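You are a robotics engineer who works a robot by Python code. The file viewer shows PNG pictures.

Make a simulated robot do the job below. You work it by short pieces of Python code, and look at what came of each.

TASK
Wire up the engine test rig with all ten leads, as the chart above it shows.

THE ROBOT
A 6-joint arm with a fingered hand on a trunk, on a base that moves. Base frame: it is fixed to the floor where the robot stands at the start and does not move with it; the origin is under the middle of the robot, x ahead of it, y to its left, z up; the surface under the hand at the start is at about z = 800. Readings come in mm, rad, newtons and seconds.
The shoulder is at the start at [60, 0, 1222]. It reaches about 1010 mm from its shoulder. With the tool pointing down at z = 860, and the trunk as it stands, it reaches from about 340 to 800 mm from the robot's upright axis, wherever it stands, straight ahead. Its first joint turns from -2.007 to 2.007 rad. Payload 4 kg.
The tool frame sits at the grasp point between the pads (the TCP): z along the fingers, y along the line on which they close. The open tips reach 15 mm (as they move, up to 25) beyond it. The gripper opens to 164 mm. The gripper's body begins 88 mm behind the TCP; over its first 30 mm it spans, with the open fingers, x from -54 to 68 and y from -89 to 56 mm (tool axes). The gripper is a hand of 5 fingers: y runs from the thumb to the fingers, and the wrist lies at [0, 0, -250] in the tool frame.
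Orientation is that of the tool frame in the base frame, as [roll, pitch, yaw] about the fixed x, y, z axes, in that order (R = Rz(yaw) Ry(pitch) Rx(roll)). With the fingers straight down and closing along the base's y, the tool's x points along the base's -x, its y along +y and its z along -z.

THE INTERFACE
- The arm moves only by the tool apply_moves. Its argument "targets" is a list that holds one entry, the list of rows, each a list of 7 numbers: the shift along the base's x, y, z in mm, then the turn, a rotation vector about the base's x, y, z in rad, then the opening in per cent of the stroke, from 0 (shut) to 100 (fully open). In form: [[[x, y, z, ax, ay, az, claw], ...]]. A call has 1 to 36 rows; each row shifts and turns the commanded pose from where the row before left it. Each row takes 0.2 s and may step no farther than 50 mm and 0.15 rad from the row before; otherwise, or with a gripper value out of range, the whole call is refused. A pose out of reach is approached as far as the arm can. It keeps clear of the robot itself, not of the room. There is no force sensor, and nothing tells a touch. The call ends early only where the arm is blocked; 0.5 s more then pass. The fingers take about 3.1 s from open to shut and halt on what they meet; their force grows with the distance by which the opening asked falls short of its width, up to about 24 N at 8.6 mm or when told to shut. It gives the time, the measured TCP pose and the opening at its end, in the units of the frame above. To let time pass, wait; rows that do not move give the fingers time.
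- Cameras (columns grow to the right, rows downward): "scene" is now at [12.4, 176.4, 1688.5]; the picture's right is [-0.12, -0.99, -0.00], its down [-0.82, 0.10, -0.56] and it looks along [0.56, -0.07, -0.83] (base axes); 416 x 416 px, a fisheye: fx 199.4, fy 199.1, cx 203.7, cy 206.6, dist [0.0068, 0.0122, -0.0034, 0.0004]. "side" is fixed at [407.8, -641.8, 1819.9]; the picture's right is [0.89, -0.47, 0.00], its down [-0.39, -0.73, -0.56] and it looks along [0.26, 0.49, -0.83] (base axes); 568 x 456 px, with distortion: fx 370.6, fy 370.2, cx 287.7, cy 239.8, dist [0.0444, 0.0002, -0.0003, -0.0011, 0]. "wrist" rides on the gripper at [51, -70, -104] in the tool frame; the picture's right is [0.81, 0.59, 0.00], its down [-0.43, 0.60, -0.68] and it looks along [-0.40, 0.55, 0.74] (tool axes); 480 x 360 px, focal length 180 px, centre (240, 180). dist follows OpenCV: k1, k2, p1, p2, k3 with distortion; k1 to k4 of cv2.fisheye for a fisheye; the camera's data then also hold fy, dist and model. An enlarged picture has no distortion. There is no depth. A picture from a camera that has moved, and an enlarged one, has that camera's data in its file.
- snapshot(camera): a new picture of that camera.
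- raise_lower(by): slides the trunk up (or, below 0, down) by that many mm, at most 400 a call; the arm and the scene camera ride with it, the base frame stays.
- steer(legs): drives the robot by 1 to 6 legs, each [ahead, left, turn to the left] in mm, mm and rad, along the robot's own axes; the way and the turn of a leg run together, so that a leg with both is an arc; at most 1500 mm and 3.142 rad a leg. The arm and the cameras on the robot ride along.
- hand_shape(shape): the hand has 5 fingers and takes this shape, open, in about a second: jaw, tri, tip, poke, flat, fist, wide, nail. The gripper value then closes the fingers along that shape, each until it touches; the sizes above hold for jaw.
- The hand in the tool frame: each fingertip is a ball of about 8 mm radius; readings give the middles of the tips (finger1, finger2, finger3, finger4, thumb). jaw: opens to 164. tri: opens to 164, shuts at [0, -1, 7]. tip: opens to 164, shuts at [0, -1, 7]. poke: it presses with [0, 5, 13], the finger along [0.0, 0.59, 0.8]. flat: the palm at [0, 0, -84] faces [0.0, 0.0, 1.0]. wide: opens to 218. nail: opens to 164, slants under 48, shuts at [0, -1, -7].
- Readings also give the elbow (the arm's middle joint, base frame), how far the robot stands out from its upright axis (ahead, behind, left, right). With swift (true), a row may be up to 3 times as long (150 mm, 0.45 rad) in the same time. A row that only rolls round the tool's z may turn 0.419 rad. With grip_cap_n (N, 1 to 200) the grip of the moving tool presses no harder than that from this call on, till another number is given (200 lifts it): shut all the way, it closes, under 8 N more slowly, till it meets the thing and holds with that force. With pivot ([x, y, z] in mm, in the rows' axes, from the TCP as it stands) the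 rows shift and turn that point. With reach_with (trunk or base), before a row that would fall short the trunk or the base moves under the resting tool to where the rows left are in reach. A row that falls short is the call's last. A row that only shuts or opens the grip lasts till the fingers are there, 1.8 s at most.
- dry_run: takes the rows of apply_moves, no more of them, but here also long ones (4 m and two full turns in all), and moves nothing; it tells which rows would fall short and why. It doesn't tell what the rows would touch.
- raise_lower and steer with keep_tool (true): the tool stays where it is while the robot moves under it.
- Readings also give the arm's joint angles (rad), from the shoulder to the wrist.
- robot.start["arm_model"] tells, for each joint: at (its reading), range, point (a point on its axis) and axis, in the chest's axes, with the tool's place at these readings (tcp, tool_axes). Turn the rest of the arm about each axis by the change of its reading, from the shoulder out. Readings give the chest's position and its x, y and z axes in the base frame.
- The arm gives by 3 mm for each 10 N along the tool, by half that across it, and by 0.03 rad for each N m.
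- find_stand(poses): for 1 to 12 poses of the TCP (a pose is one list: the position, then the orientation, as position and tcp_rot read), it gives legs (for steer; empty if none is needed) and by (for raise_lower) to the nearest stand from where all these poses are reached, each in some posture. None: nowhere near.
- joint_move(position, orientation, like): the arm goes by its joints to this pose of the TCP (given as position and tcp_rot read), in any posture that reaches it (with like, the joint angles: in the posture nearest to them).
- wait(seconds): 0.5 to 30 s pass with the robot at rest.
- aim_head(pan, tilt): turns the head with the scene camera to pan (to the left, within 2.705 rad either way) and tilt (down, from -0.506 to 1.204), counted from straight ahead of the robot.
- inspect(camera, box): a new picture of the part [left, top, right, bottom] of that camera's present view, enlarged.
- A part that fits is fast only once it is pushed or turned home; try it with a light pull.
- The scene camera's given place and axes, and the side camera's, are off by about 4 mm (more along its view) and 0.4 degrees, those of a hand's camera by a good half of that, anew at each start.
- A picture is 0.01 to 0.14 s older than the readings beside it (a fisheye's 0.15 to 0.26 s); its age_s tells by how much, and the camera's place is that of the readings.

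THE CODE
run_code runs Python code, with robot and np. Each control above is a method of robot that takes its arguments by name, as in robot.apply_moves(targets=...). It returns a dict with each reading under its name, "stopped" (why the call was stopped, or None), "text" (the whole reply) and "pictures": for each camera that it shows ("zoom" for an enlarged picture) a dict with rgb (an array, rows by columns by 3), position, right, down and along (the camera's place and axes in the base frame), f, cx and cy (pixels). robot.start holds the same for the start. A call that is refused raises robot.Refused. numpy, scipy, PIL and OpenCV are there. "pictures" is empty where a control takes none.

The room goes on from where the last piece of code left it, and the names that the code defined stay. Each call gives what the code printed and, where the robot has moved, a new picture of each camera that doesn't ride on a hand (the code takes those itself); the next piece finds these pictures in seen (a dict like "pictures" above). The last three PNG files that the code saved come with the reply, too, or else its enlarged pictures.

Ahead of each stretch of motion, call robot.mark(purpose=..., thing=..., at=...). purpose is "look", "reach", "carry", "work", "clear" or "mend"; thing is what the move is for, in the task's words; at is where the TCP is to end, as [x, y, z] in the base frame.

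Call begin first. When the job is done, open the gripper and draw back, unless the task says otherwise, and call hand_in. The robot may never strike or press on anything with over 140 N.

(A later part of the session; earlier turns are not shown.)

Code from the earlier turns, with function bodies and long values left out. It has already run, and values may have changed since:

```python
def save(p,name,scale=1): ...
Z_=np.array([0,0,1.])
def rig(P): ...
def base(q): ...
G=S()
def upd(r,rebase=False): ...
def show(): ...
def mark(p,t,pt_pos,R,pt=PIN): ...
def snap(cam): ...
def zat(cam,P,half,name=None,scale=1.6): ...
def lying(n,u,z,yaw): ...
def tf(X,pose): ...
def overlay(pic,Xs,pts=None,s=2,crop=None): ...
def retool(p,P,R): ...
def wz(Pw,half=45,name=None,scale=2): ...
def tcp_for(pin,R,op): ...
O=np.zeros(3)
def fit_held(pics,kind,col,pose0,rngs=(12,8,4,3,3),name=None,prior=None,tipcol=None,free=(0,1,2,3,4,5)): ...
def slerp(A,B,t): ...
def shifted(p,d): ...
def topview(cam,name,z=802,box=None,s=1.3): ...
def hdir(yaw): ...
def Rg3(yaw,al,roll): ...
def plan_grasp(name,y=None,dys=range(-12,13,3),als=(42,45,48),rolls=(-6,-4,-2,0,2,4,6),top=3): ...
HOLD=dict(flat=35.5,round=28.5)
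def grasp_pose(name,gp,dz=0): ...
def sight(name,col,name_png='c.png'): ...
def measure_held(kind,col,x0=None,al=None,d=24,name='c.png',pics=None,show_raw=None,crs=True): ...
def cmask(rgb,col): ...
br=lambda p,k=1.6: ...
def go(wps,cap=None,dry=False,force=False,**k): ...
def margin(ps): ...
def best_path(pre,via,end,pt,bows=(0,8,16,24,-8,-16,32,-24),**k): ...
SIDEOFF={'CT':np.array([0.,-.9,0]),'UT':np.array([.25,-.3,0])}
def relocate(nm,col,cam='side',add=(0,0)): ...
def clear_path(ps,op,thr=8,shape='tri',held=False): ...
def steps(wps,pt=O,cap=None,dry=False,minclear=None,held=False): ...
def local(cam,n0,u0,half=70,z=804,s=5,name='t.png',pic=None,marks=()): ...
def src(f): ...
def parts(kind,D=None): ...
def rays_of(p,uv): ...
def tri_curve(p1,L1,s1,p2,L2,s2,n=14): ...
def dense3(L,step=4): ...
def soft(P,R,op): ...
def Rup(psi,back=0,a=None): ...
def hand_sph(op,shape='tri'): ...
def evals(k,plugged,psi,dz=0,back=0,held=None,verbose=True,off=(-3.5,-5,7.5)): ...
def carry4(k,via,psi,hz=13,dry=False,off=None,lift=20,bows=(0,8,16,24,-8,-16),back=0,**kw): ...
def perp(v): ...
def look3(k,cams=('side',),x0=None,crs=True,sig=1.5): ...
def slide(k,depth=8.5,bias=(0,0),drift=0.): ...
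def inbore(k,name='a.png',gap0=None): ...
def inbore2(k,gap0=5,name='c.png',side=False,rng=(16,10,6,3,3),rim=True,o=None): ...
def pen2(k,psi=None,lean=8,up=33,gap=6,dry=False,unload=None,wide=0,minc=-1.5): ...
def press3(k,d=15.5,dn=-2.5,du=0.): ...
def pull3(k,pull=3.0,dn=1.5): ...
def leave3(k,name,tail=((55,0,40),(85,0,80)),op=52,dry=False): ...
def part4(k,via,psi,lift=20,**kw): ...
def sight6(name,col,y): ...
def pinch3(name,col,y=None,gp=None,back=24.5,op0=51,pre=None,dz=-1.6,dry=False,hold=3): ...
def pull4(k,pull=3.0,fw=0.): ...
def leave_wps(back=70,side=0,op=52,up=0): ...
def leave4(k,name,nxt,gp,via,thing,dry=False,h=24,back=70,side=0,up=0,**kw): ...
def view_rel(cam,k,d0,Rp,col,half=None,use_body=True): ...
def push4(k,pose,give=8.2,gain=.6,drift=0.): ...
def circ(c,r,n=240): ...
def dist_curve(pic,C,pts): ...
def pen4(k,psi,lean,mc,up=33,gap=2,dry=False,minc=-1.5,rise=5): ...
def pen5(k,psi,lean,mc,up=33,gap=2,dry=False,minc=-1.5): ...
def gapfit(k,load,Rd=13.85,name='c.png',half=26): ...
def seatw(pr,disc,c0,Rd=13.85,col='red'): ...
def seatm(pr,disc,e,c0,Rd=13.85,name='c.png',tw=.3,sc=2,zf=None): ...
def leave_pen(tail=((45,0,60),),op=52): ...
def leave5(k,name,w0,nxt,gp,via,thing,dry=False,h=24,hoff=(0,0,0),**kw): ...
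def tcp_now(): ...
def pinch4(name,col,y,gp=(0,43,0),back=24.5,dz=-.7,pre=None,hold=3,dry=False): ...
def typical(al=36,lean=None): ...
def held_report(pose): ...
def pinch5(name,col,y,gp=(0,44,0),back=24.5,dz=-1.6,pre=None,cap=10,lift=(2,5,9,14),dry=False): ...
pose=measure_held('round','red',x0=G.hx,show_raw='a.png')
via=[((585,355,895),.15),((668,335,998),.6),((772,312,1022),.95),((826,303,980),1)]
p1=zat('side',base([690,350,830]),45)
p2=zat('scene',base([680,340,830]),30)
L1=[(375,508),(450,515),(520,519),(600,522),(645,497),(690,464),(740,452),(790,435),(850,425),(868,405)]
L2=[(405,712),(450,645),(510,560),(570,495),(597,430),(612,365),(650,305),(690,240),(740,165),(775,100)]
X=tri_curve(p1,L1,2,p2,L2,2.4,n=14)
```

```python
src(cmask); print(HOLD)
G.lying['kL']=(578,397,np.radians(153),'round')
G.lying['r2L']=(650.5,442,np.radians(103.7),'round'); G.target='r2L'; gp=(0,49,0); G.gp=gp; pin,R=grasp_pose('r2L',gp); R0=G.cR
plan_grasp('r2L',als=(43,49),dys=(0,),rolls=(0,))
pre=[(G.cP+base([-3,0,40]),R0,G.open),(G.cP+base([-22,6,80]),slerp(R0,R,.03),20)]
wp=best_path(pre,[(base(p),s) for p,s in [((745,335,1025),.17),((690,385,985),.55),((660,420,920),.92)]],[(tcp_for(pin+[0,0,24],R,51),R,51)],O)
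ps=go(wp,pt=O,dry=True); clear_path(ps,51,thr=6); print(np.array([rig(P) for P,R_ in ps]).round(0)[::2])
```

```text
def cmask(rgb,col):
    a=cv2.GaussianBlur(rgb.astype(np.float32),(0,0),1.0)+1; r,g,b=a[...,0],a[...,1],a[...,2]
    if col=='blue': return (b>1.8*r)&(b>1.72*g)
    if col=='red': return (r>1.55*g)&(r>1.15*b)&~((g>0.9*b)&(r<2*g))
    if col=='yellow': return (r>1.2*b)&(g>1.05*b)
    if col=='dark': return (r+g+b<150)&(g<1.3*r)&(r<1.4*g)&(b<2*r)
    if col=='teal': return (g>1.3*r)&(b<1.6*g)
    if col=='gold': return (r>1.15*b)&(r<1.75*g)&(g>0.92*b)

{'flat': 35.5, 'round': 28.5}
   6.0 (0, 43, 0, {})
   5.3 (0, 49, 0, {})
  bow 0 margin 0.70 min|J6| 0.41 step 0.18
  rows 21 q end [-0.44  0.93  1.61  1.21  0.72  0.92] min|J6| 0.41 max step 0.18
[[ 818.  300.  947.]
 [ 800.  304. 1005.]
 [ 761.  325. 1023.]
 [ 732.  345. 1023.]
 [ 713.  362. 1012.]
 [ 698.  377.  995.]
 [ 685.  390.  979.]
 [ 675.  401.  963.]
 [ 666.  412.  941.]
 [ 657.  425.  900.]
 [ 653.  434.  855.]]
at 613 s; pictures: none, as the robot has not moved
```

```python
mark('mend',G.thing,tcp_for(pin,R,51),R,O); go(wp,pt=O,cap=200)
y=sight('r2L','red'); y6,pitch=sight6('r2L','red',y); pic=snap('wrist'); local('wrist',640,390,half=80,z=806,s=5,name='t.png',pic=retool(pic,G.cP,G.R))
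```

```text
rows 21 q end [-0.44  0.93  1.61  1.21  0.72  0.92] min|J6| 0.41 max step 0.18
t 617.6 stopped None | tcp rig [653.17 431.88 854.8 ] meas-cmd [ 0.62 -1.73 -0.26] rot [5.1 0.2 5.6] w 51.7 q [-0.44  0.93  1.62  1.22  0.72  0.91]
   tips [[111.9, -36.1, -10.1], [20.6, 26.8, 6.0], [-19.1, 26.8, 6.0], [-113.0, -37.2, -11.3], [-0.3, -33.7, 7.8]]
  plug [657.33 433.64 815.24] yaw deg 106.7 res 0.14 n 129
  face [655.65 432.24 809.04] yaw 111.7 pitch -14.9 axis height at the pinch 815.5 (np.float64(0.18), 191)
at 618 s; pictures: scene, side, a.png, c.png, t.png
```

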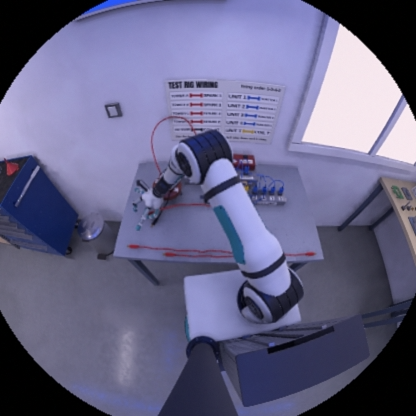

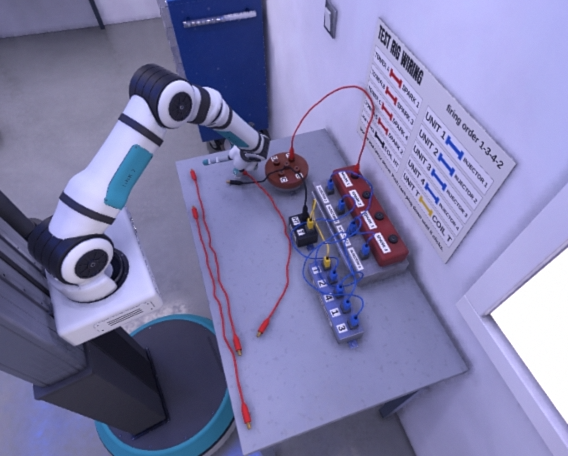

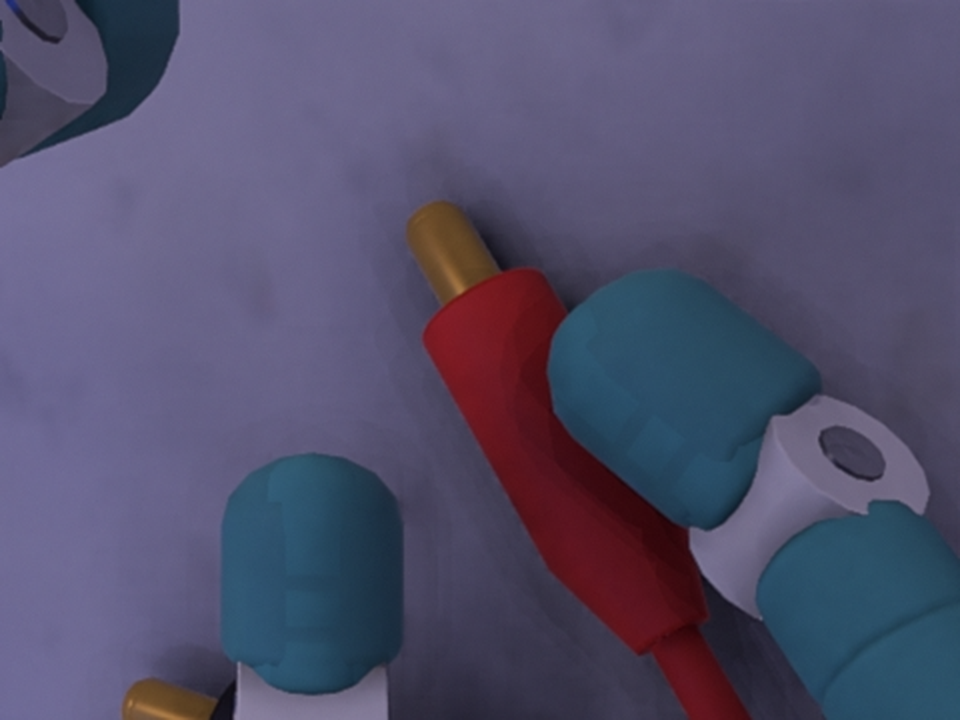

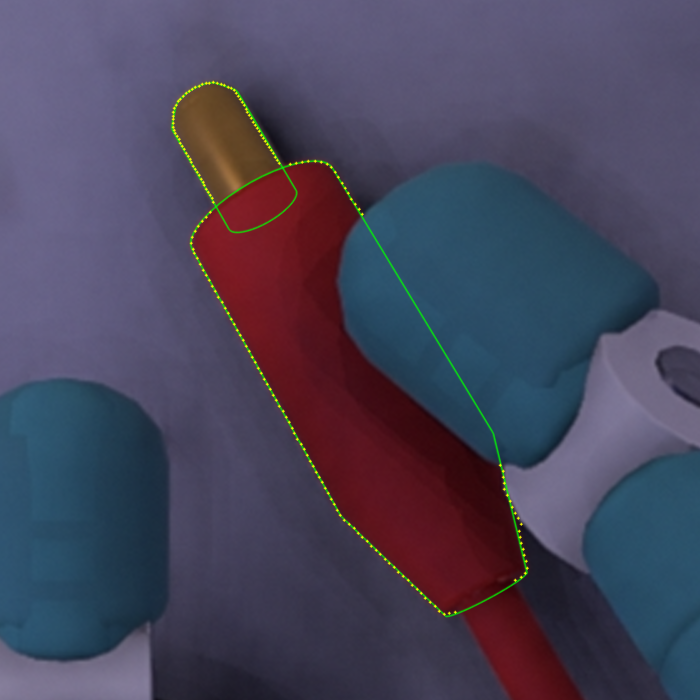

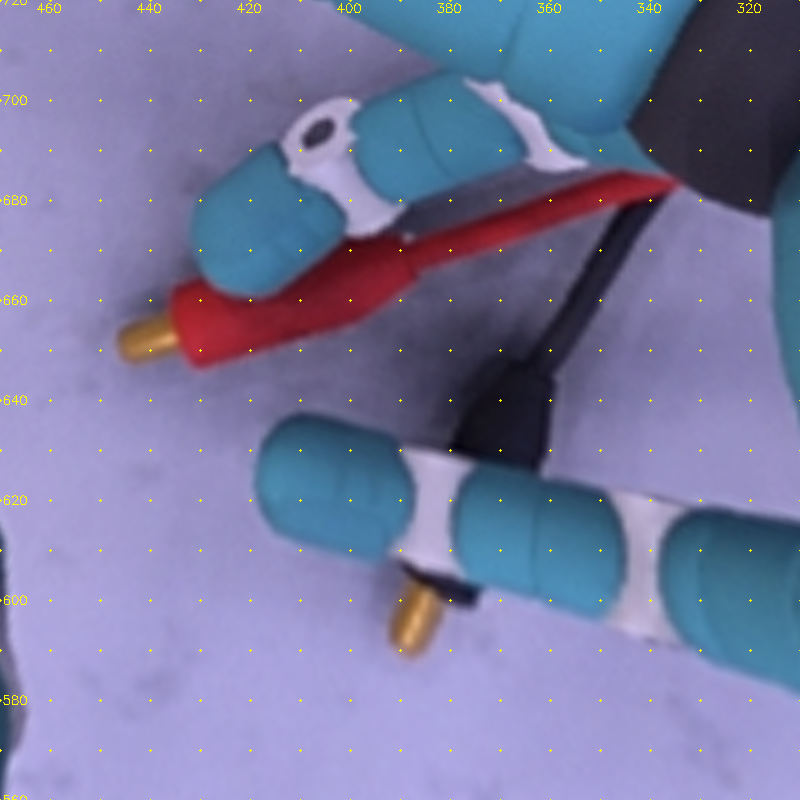

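```python
yw=y6[3]; a0=hdir(yw); ax=a0*np.cos(np.radians(pitch))+Z_*np.sin(np.radians(pitch)); up=np.cross(np.cross(ax,Z_),ax); up/=np.linalg.norm(up)
pin=base(y6[:3])-24.5*ax-2.2*up; R=Rg3(yw,57,0); print(rig(pin))
wp=[(tcp_for(pin+[0,0,9],R,51),R,51),(tcp_for(pin+[0,0,1.5],R,51),R,51),(tcp_for(pin,R,44),R,44),(tcp_for(pin,R,38.5),R,37),(tcp_for(pin,R,36),R,32),(tcp_for(pin,R,36),R,28),(tcp_for(pin,R,36),R,28)]
pe=pin+base([-8,52,0]); pe[2]=812; R2=Rg3(np.radians(105),49,0)
for s,dz in ((.12,2),(.4,3),(.72,3),(.94,1.5),(1,0)):
    Rs=slerp(R,R2,s); wp.append((tcp_for(pin+(pe-pin)*s+[0,0,dz],Rs,36),Rs,28))
G.lying['kL']=(603,383,np.radians(157),'round'); ps=steps(wp,pt=O,dry=True); clear_path(ps,[max(w[2],34) for w in wp],thr=6); print(margin(ps))
mark('mend',G.thing,wp[-1][0],R2,O); steps(wp,pt=O); G.kind,G.col='round','red'
pose=measure_held('round','red',al=42,d=25,show_raw='a.png'); held_report(pose)
```

```text
[664.6  409.71 813.2 ]
  near: {'f3-LkL': (1.6, 2), 'f3-table': (3.8, 11), 'f2-table': (3.8, 11)}
(np.float64(0.6732501403882032), np.float64(0.7141320007018861), np.float64(0.31256711196705944))
Traceback (most recent call last):
  File "code430", line 8, in <module>
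    mark('mend',G.thing,wp[-1][0],R2,O); steps(wp,pt=O); G.kind,G.col='round','red'
                                         ~~~~~^^^^^^^^^
  File "code154", line 17, in steps
    r=robot.apply_moves(targets=[rows],**({} if cap is None else {'grip_cap_n':cap})); G.cP,G.cR=ps[-1]; G.open=wps[-1][2]; upd(r); show()
Refused: row 1 steps farther than a row can; nothing moved
at 618 s; pictures: scene, side
```

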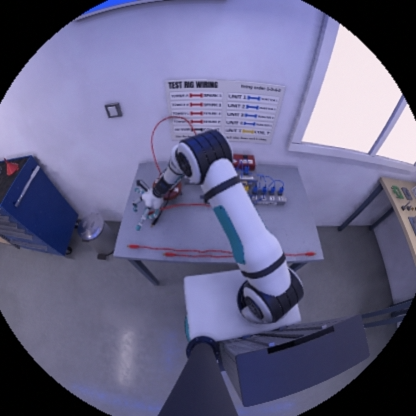

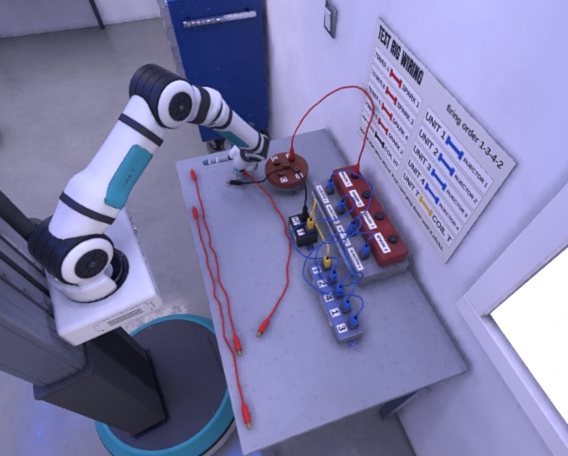

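```python
Rh=slerp(G.cR,R,.5); wp=[(tcp_for(pin+[0,0,18]+base([-2,2,0]),Rh,51),Rh,51)]+wp
mark('mend',G.thing,wp[-1][0],R2,O); steps(wp,pt=O); G.kind,G.col='round','red'
pose=measure_held('round','red',al=42,d=25,show_raw='a.png'); held_report(pose)
```

```text
t 621.2 stopped None | tcp rig [651.52 470.99 832.1 ] meas-cmd [-2.16 -1.62  1.02] rot [ 6.4 -4.5  3.9] w 27.6 q [-0.5   1.03  1.49  1.21  0.71  0.96]
   tips [[113.1, -36.6, -10.8], [13.5, 17.8, 7.1], [-14.1, 18.4, 7.0], [-113.0, -37.2, -11.3], [0.1, -21.8, 7.2]]
  held: face [ 2.07 -0.5  23.41] alpha,lean,roll [42.39  2.91 -0.13] | pinch behind face 24.7 off axis [-1.13  2.7  -0.  ] (np.float64(0.18), 278)
  face [651.63 488.45 813.83] tips in plug [array([ 12.6,   2.5, -23.8]), array([-14.9,   2.9, -25.7]), array([ -2. , -26.7,   2.3])]
at 621 s; pictures: scene, side, a.png, c.png
```

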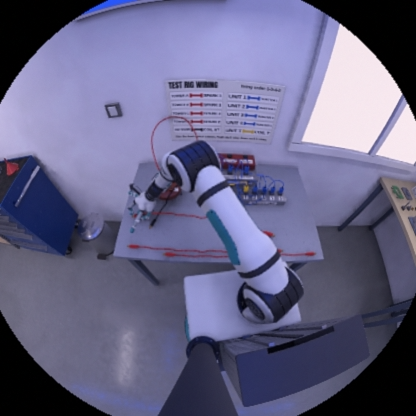

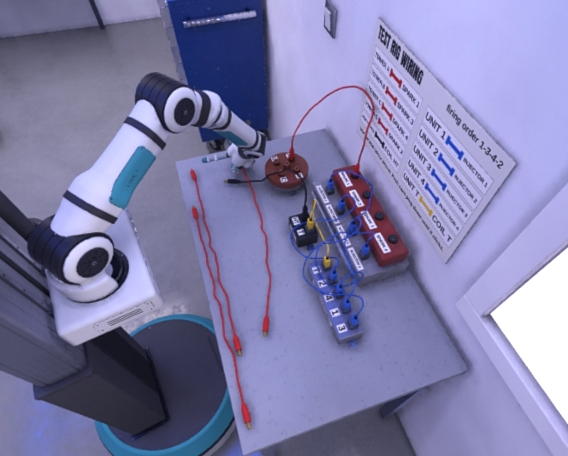

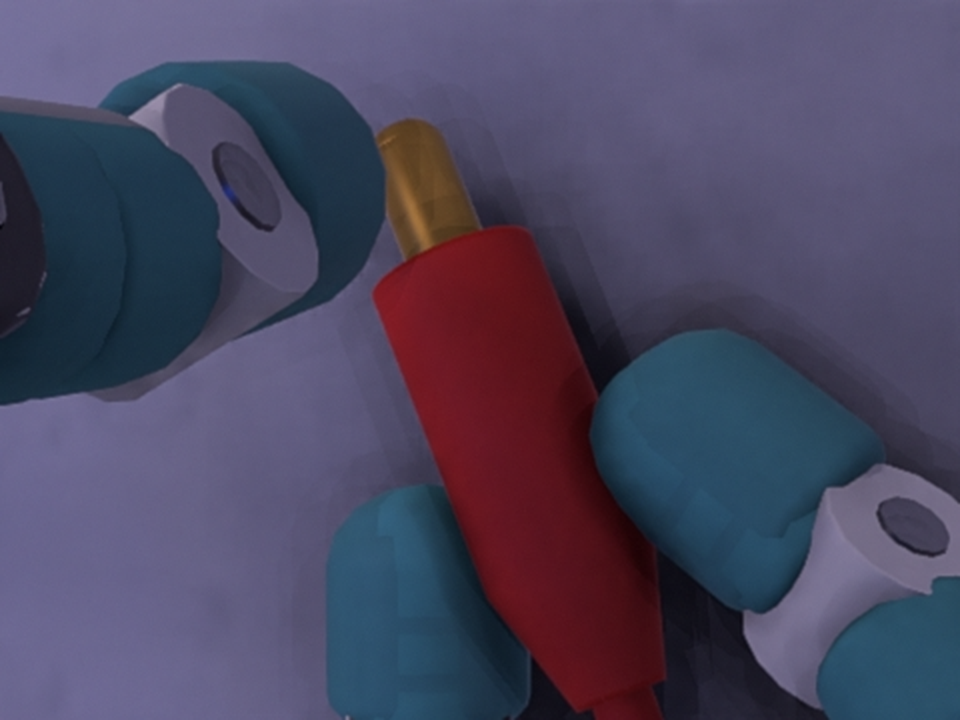

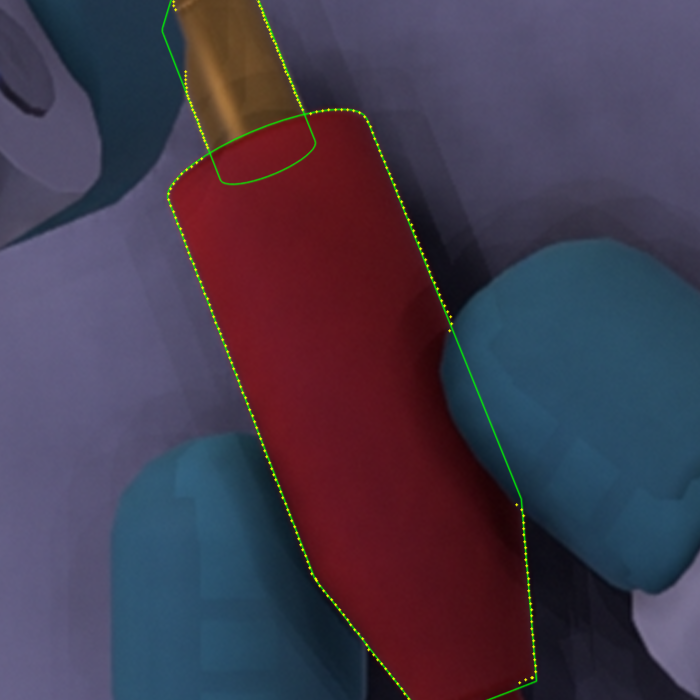

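```python
R=G.cR; m=G.cP+R@((G.tips[1]+G.tips[2])/2); m[2]=807.6; T=lambda t,z=0:m+[0,0,z]-R@np.array([0,t[0],t[1]])
wp=[(T((18,7),2),R,28),(T((16.5,6.6)),R,21),(T((13.5,5.6)),R,11),(T((11,4.8)),R,3),(T((9.5,4.2)),R,3),(T((9.5,4.2),.5),R,3),(T((9.5,4.2),2),R,3),(T((9.5,4.2),5),R,3),(T((9.5,4.2),9),R,3),(T((9.5,4.2),13),R,3)]
mark('reach',G.thing,wp[4][0],R,O); steps(wp,pt=O); G.lying.pop('r2L',None)
pose=measure_held('round','red',al=39,d=24,show_raw='a.png'); held_report(pose)
r=robot.wait(seconds=1.5); upd(r); show(); pose=measure_held('round','red',x0=G.hx,show_raw='a.png'); held_report(pose)
```

```text
t 623.7 stopped None | tcp rig [654.32 466.67 831.1 ] meas-cmd [-0.27 -1.4   1.1 ] rot [ 9.  -2.7  5.9] w 23.3 q [-0.48  1.03  1.5   1.21  0.72  0.95]
   tips [[88.5, -28.8, 5.2], [13.5, 7.9, 2.8], [-13.1, 6.5, 3.4], [-91.5, -28.6, 4.6], [0.3, -3.9, -1.2]]
  held: face [ 1.96 -7.61 21.33] alpha,lean,roll [38.16  2.74  0.16] | pinch behind face 23.5 off axis [-0.64  0.38  0.  ] (np.float64(0.18), 226)
  face [651.29 487.72 819.07] tips in plug [array([ 12.7,   0.7, -23.6]), array([-14. ,   0.1, -23.5]), array([ -0.7, -11. , -20.1])]
t 625.2 stopped None | tcp rig [654.4  466.78 830.9 ] meas-cmd [-0.18 -1.28  0.9 ] rot [ 9.  -2.7  5.9] w 22.8 q [-0.48  1.03  1.5   1.21  0.72  0.95]
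   tips [[88.5, -28.8, 5.2], [13.5, 7.9, 2.8], [-13.1, 6.5, 3.4], [-88.0, -29.1, 4.2], [0.3, -3.9, -1.2]]
  held: face [ 2.03 -7.46 21.41] alpha,lean,roll [38.3   2.84  0.18] | pinch behind face 23.5 off axis [-0.66  0.16  0.  ] (np.float64(0.18), 227)
  face [651.37 487.68 818.91] tips in plug [array([ 12.7,   0.5, -23.5]), array([-14. ,  -0.2, -23.5]), array([ -0.8, -11.2, -20. ])]
at 625 s; pictures: scene, side, a.png, c.png
```

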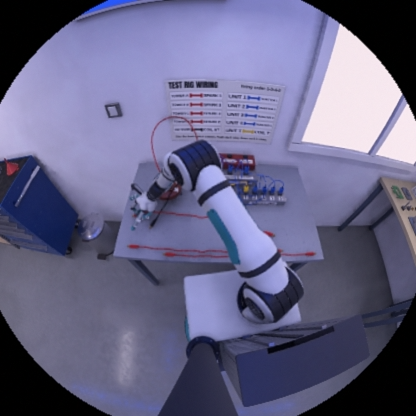

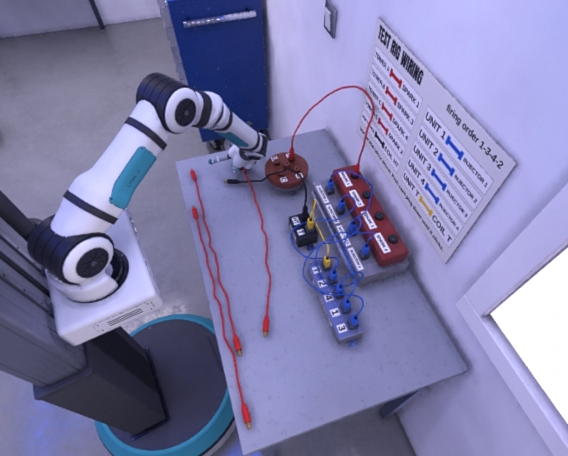

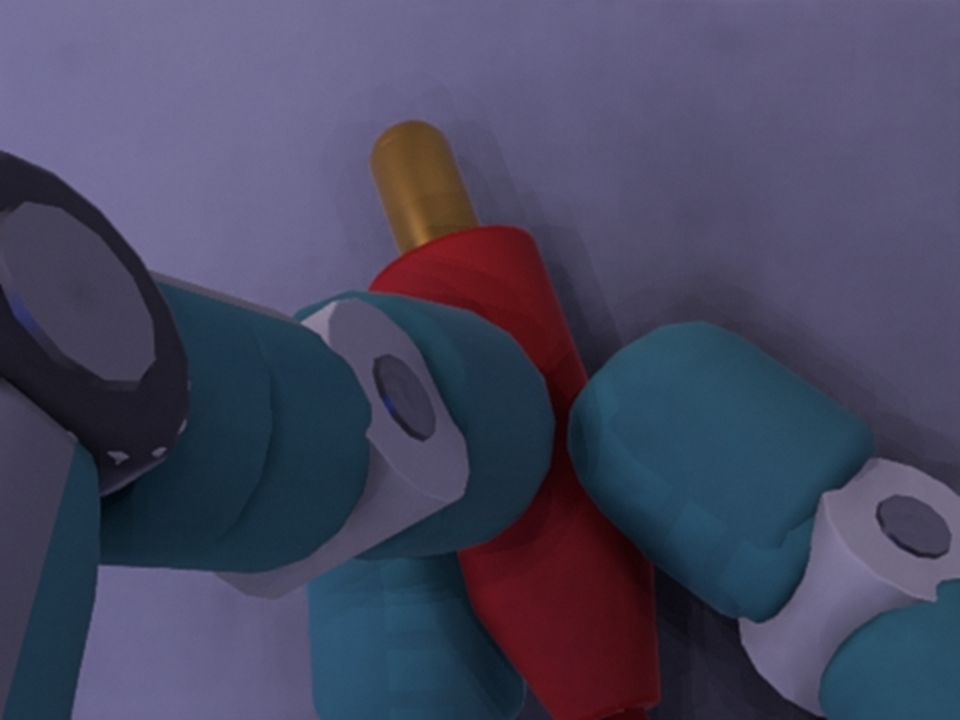

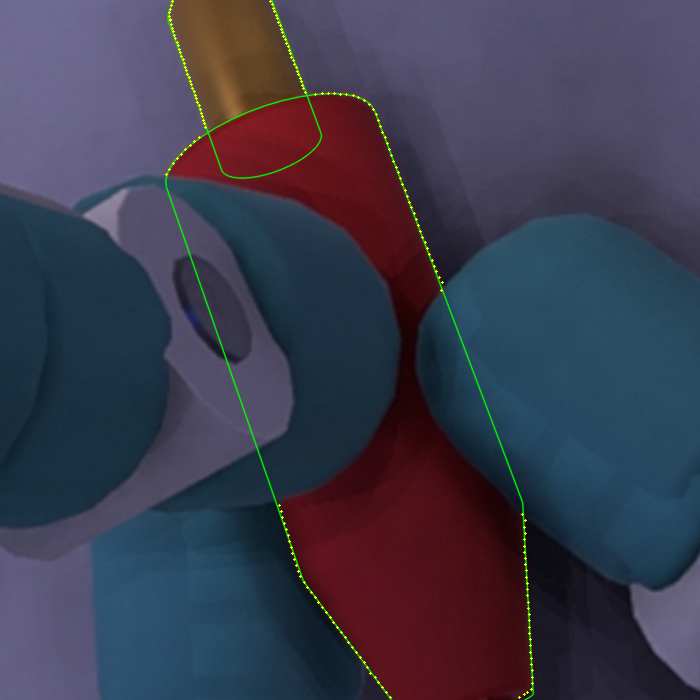

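```python
for psi in (-5,0,3,8): evals('B',[],psi)
h0=G.hx.copy()
part4('B',[((658,478,875),.12),((685,425,960),.5)],3,lift=(0,0,16),wmax=.09)
pose=measure_held('round','red',x0=G.hx); held_report(pose)
ok=abs(G.hx[3]-h0[3])<7 and abs(G.hx[4]-h0[4])<6 and G.fitres[1]>100; print(ok)
if ok:
    r=carry4('B',[((725,360,1002),.55),((785,315,1012),.95),((826,303,975),1)],3,hz=11,off=(-2.6,-4.6,8.2),lift=0,wmax=.09)
    look3('B')
```

```text
B [] psi -5 ['f1-cap 1', 'th-C 5'] margin 0.88 [-1.19  0.52  1.78] {'th-blk': -11}
B [] psi 0 ['f1-cap 1', 'th-C 5'] margin 0.93 [-1.26  0.45  1.77] {'th-blk': -7}
B [] psi 3 ['f1-cap 1', 'th-C 5'] margin 0.90 [-1.31  0.41  1.77] {'th-blk': -3}
B [] psi 8 ['f1-cap 1', 'f1-D 3', 'th-C 6'] margin 0.87 [-1.4   0.34  1.77] {'th-blk': 3}
  rows 12 q end [-0.59  0.65  1.54  0.09  0.73  1.3 ] min|J6| 0.71 max step 0.12
t 628.1 stopped None | tcp rig [692.32 404.08 992.  ] meas-cmd [-0.71 -2.75  0.71] rot [ 3.1 -1.1  6.4] w 22.4 q [-0.58  0.63  1.55  0.1   0.73  1.28]
   tips [[88.5, -28.8, 5.2], [13.5, 7.9, 2.8], [-13.1, 6.5, 3.4], [-88.0, -29.1, 4.2], [0.0, -3.8, -1.3]]
  held: face [ 2.08 -6.27 22.69] alpha,lean,roll [38.31  4.5  -0.09] | pinch behind face 23.8 off axis [-0.01 -1.57 -0.  ] (np.float64(0.22), 173)
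  face [691.79 416.55 969.78] tips in plug [array([ 13.3,  -1.2, -23.4]), array([-13.3,  -2. , -24.2]), array([ -0.5, -12.9, -20.5])]
True
  bow 0 margin 0.68 min|J6| 0.45 step 0.11
  rows 16 q end [-0.52  0.77  1.66 -1.2   0.45  1.64] min|J6| 0.45 max step 0.11
  soft [(12, {'f4-blk': -6}), (13, {'f4-blk': -3}), (14, {'th-blk': -3}), (15, {'th-blk': -10})]
  rows 16 q end [-0.52  0.77  1.66 -1.2   0.45  1.64] min|J6| 0.45 max step 0.11
t 632.0 stopped None | tcp rig [823.38 298.91 929.  ] meas-cmd [ 0.41 -2.16 -1.59] rot [-7.7  5.6  4. ] w 13.3 q [-0.52  0.76  1.67 -1.18  0.46  1.61]
   tips [[88.5, -28.8, 5.2], [10.3, 6.5, 2.0], [-11.4, -3.1, -0.3], [-88.0, -29.1, 4.2], [-0.2, 4.3, -6.2]]
  held: face [ 6.31 -4.62 18.91] alpha,lean,roll [137.09  12.96   0.06] | pinch behind face -7.2 off axis [ -8.71 -16.92   0.  ] (np.float64(0.17), 40)
  NO RIM 4 [-7.32 -8.44  8.2 ]
   side moves it by [7.74 0.78] sigma [0.43 0.32] edges 0 62 rim -1
  wrist alone [-15.83   7.05  31.36] rim 0 prior [-15.83   7.05  31.36] | tip - hole [-10.45   0.48  34.52] misfit 3.1 tilt n,u [-76.93  10.46] off [-7.98  1.96  5.04]
at 633 s; pictures: scene, side, c.png, a.png
```

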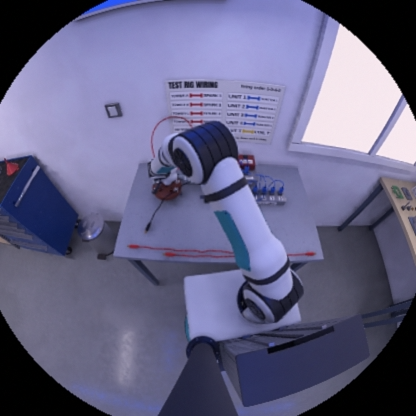

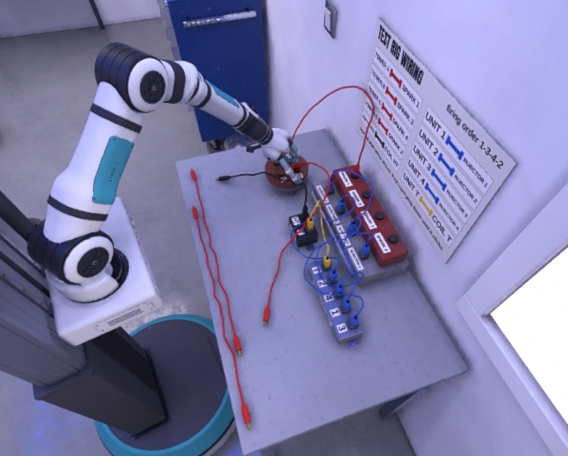

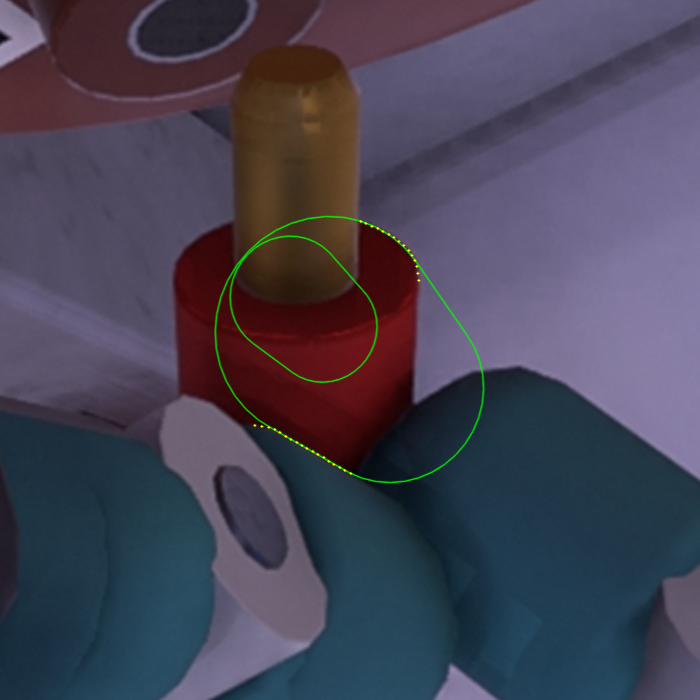

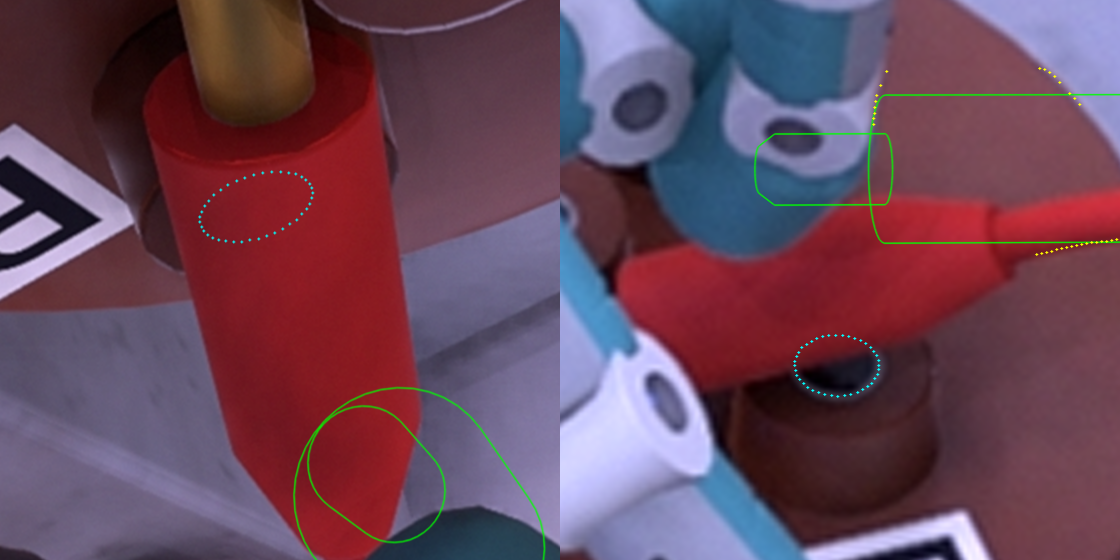

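```python
p1=zat('side',base([820,270,890]),40); save(br(p1,1.3),'s.png',2); p2=zat('scene',base([800,280,890]),30); save(br(p2,1.3),'t.png',2.4); save(br(snap('wrist'),1.4),'a.png',2.2)
```

```text
at 633 s; pictures: s.png, t.png, a.png
```

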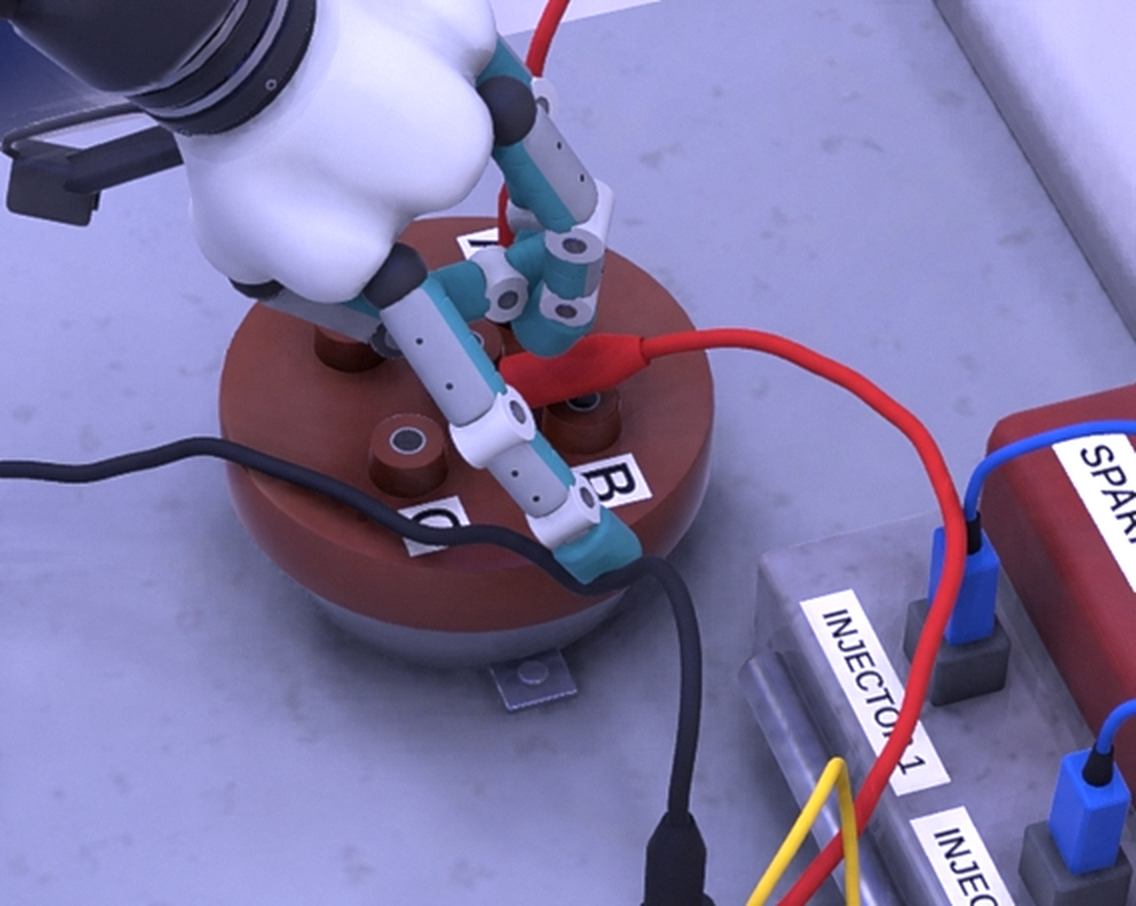

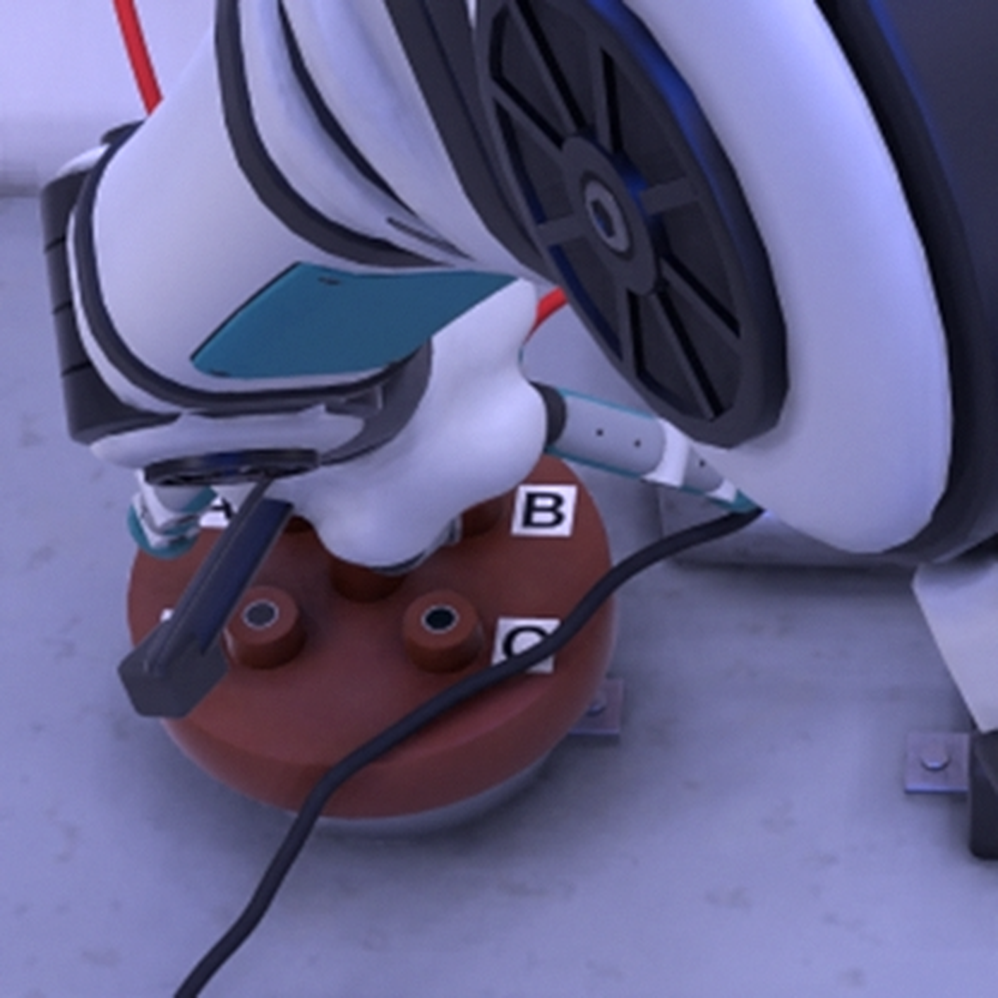

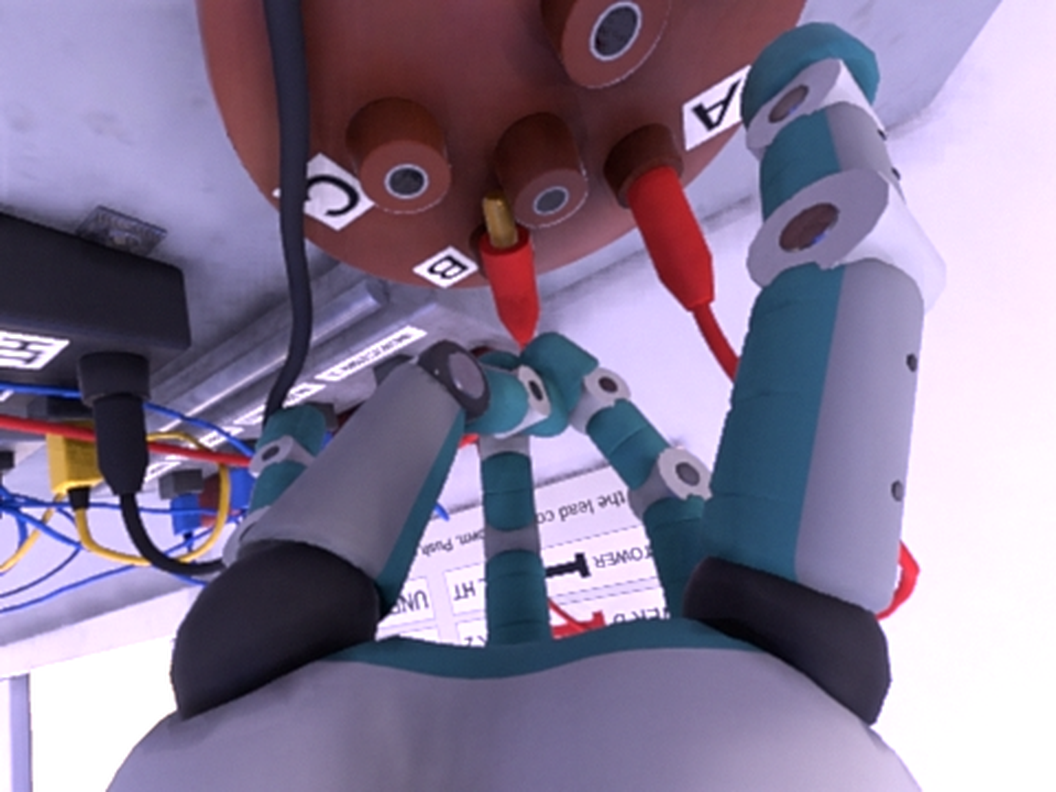

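```python
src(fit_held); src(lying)
pw=wz(base([825,303,893]),40); ps_=shifted(zat('side',base([825,305,885]),38),np.array([-2.9,-4.6,8.2])-SIDEOFF['B'])
save(br(pw,1.4),'a.png',2); p3=zat('side',base([800,140,900]),30); save(br(p3,1.3),'s.png',2); p4=wz(base([790,120,910]),60); save(br(p4,1.3),'t.png',2); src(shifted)
```

```text
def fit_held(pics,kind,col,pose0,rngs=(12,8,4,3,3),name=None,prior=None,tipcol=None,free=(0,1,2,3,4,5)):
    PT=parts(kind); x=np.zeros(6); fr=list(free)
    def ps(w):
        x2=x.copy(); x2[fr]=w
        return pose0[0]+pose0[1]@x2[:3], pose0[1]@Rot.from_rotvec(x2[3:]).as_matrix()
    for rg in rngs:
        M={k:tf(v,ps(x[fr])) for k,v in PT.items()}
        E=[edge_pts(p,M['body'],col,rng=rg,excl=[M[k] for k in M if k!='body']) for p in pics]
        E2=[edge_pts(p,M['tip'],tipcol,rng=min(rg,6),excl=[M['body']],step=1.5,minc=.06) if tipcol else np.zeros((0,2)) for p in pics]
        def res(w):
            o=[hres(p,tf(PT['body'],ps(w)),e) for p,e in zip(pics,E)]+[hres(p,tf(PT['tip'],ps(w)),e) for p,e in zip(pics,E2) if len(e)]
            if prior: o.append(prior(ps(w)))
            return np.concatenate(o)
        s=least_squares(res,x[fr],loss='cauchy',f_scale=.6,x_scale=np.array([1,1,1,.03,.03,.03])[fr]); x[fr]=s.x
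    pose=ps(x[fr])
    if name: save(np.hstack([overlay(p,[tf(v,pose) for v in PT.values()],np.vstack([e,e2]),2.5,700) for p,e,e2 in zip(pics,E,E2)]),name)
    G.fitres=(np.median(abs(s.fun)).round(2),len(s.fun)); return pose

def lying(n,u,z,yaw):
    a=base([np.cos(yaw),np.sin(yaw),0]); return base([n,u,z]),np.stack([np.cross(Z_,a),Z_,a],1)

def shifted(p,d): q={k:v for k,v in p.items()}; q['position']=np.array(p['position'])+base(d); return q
at 633 s; pictures: a.png, s.png, t.png
```

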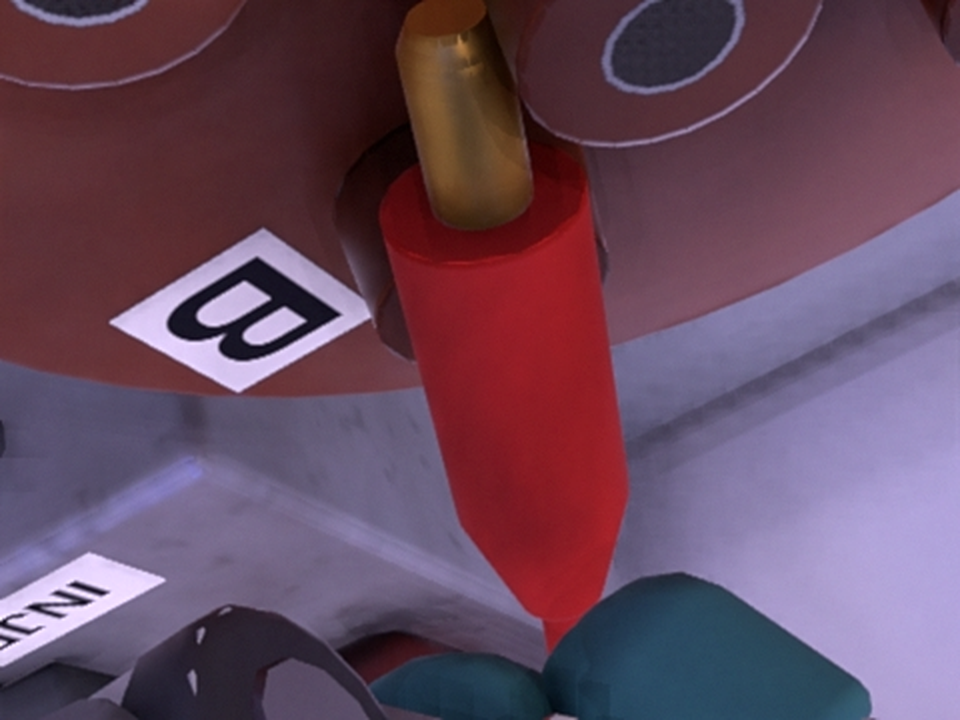

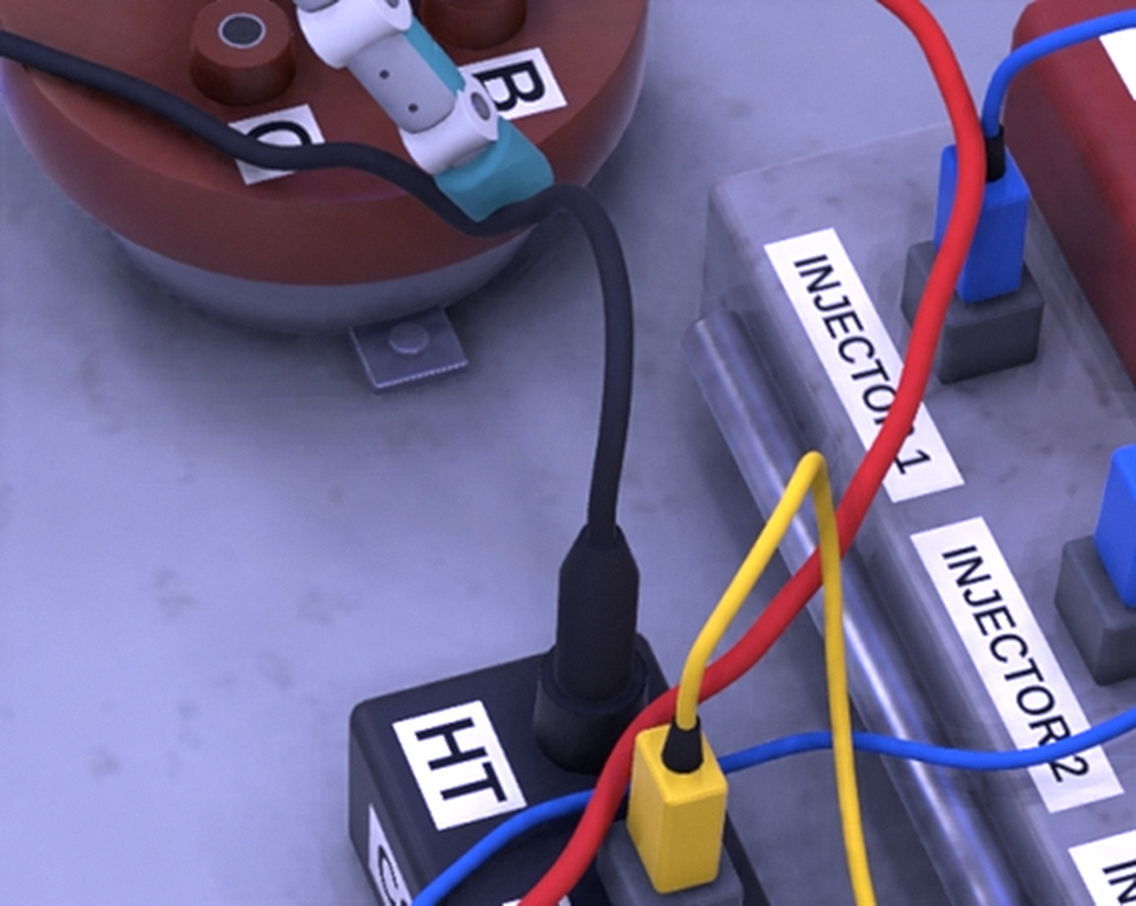

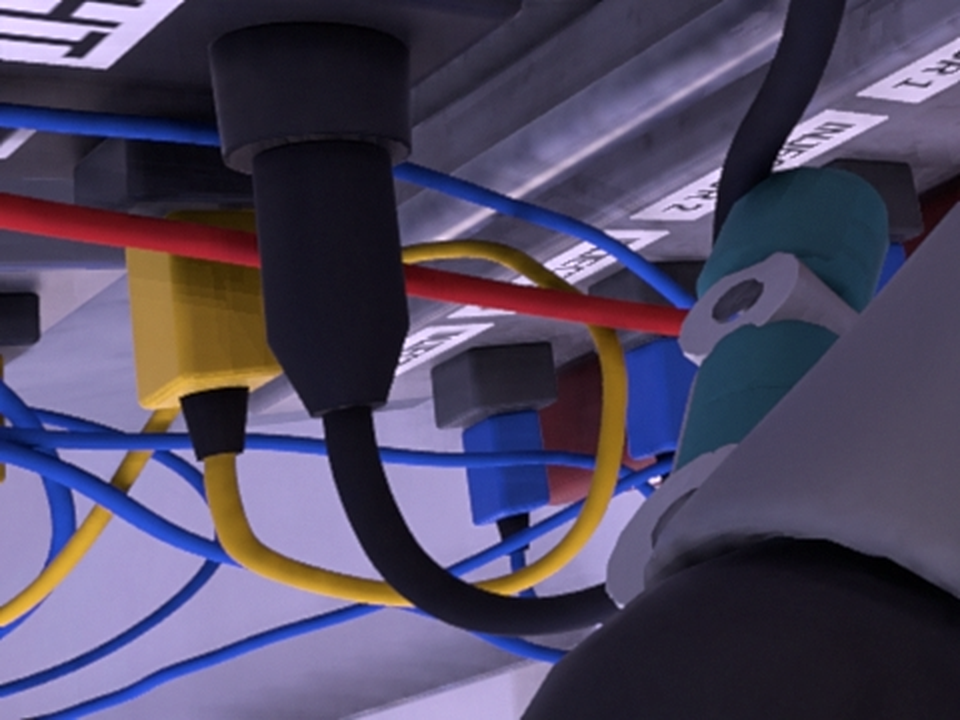

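```python
p1s=shifted(p1,np.array([-2.9,-4.6,8.2])-SIDEOFF['B'])
def tri2(pa,qa,pb,qb):
    a=rays_of(pa,np.array([qa],float))[0]; b=rays_of(pb,np.array([qb],float))[0]; o1,o2=np.array(pa['position']),np.array(pb['position'])
    t=np.linalg.lstsq(np.stack([a,-b],1),o2-o1,rcond=None)[0]; P1,P2=o1+t[0]*a,o2+t[1]*b; return P1,np.linalg.norm(P1-P2)
Tl,e1=tri2(pw,(285,304),p1s,(321,176)); Fc,e2=tri2(pw,(242.5,102),p1s,(253,193)); print(rig(Tl),e1,rig(Fc),e2,np.linalg.norm(Fc-Tl))
a=(Fc-Tl)/np.linalg.norm(Fc-Tl); x=np.cross(Z_,a); x/=np.linalg.norm(x); pose0=(Tl+a*45,np.stack([x,np.cross(a,x),a],1))
pose=fit_held([pw],'round','red',pose0,rngs=(10,6,4,3),name='c.png',tipcol='gold',free=(0,1,2,3,4)); a=rig(pose[1][:,2]); print(rig(pose[0]),np.degrees(np.arctan2(a[1],a[0])),np.degrees(np.arcsin(a[2])),G.fitres)
save(overlay(dict(p1s,rgb=br(p1s,1.3)),[tf(v,pose) for v in parts('round').values()],None,2,None),'s.png')
print('tips',[rig(G.cP+G.R@t).round(0) for t in G.tips])
```

```text
[848.89 295.06 908.1 ] 3.284186355158588 [811.15 312.22 888.39] 2.5379031229547584 45.90068829283475
[810.9  312.24 887.98] 155.29218844414362 -23.497854740603163 (np.float64(0.15), 213)
tips [array([799., 386., 901.]), array([829., 312., 932.]), array([821., 289., 930.]), array([808., 211., 917.]), array([823., 301., 938.])]
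at 633 s; pictures: c.png, s.png
```

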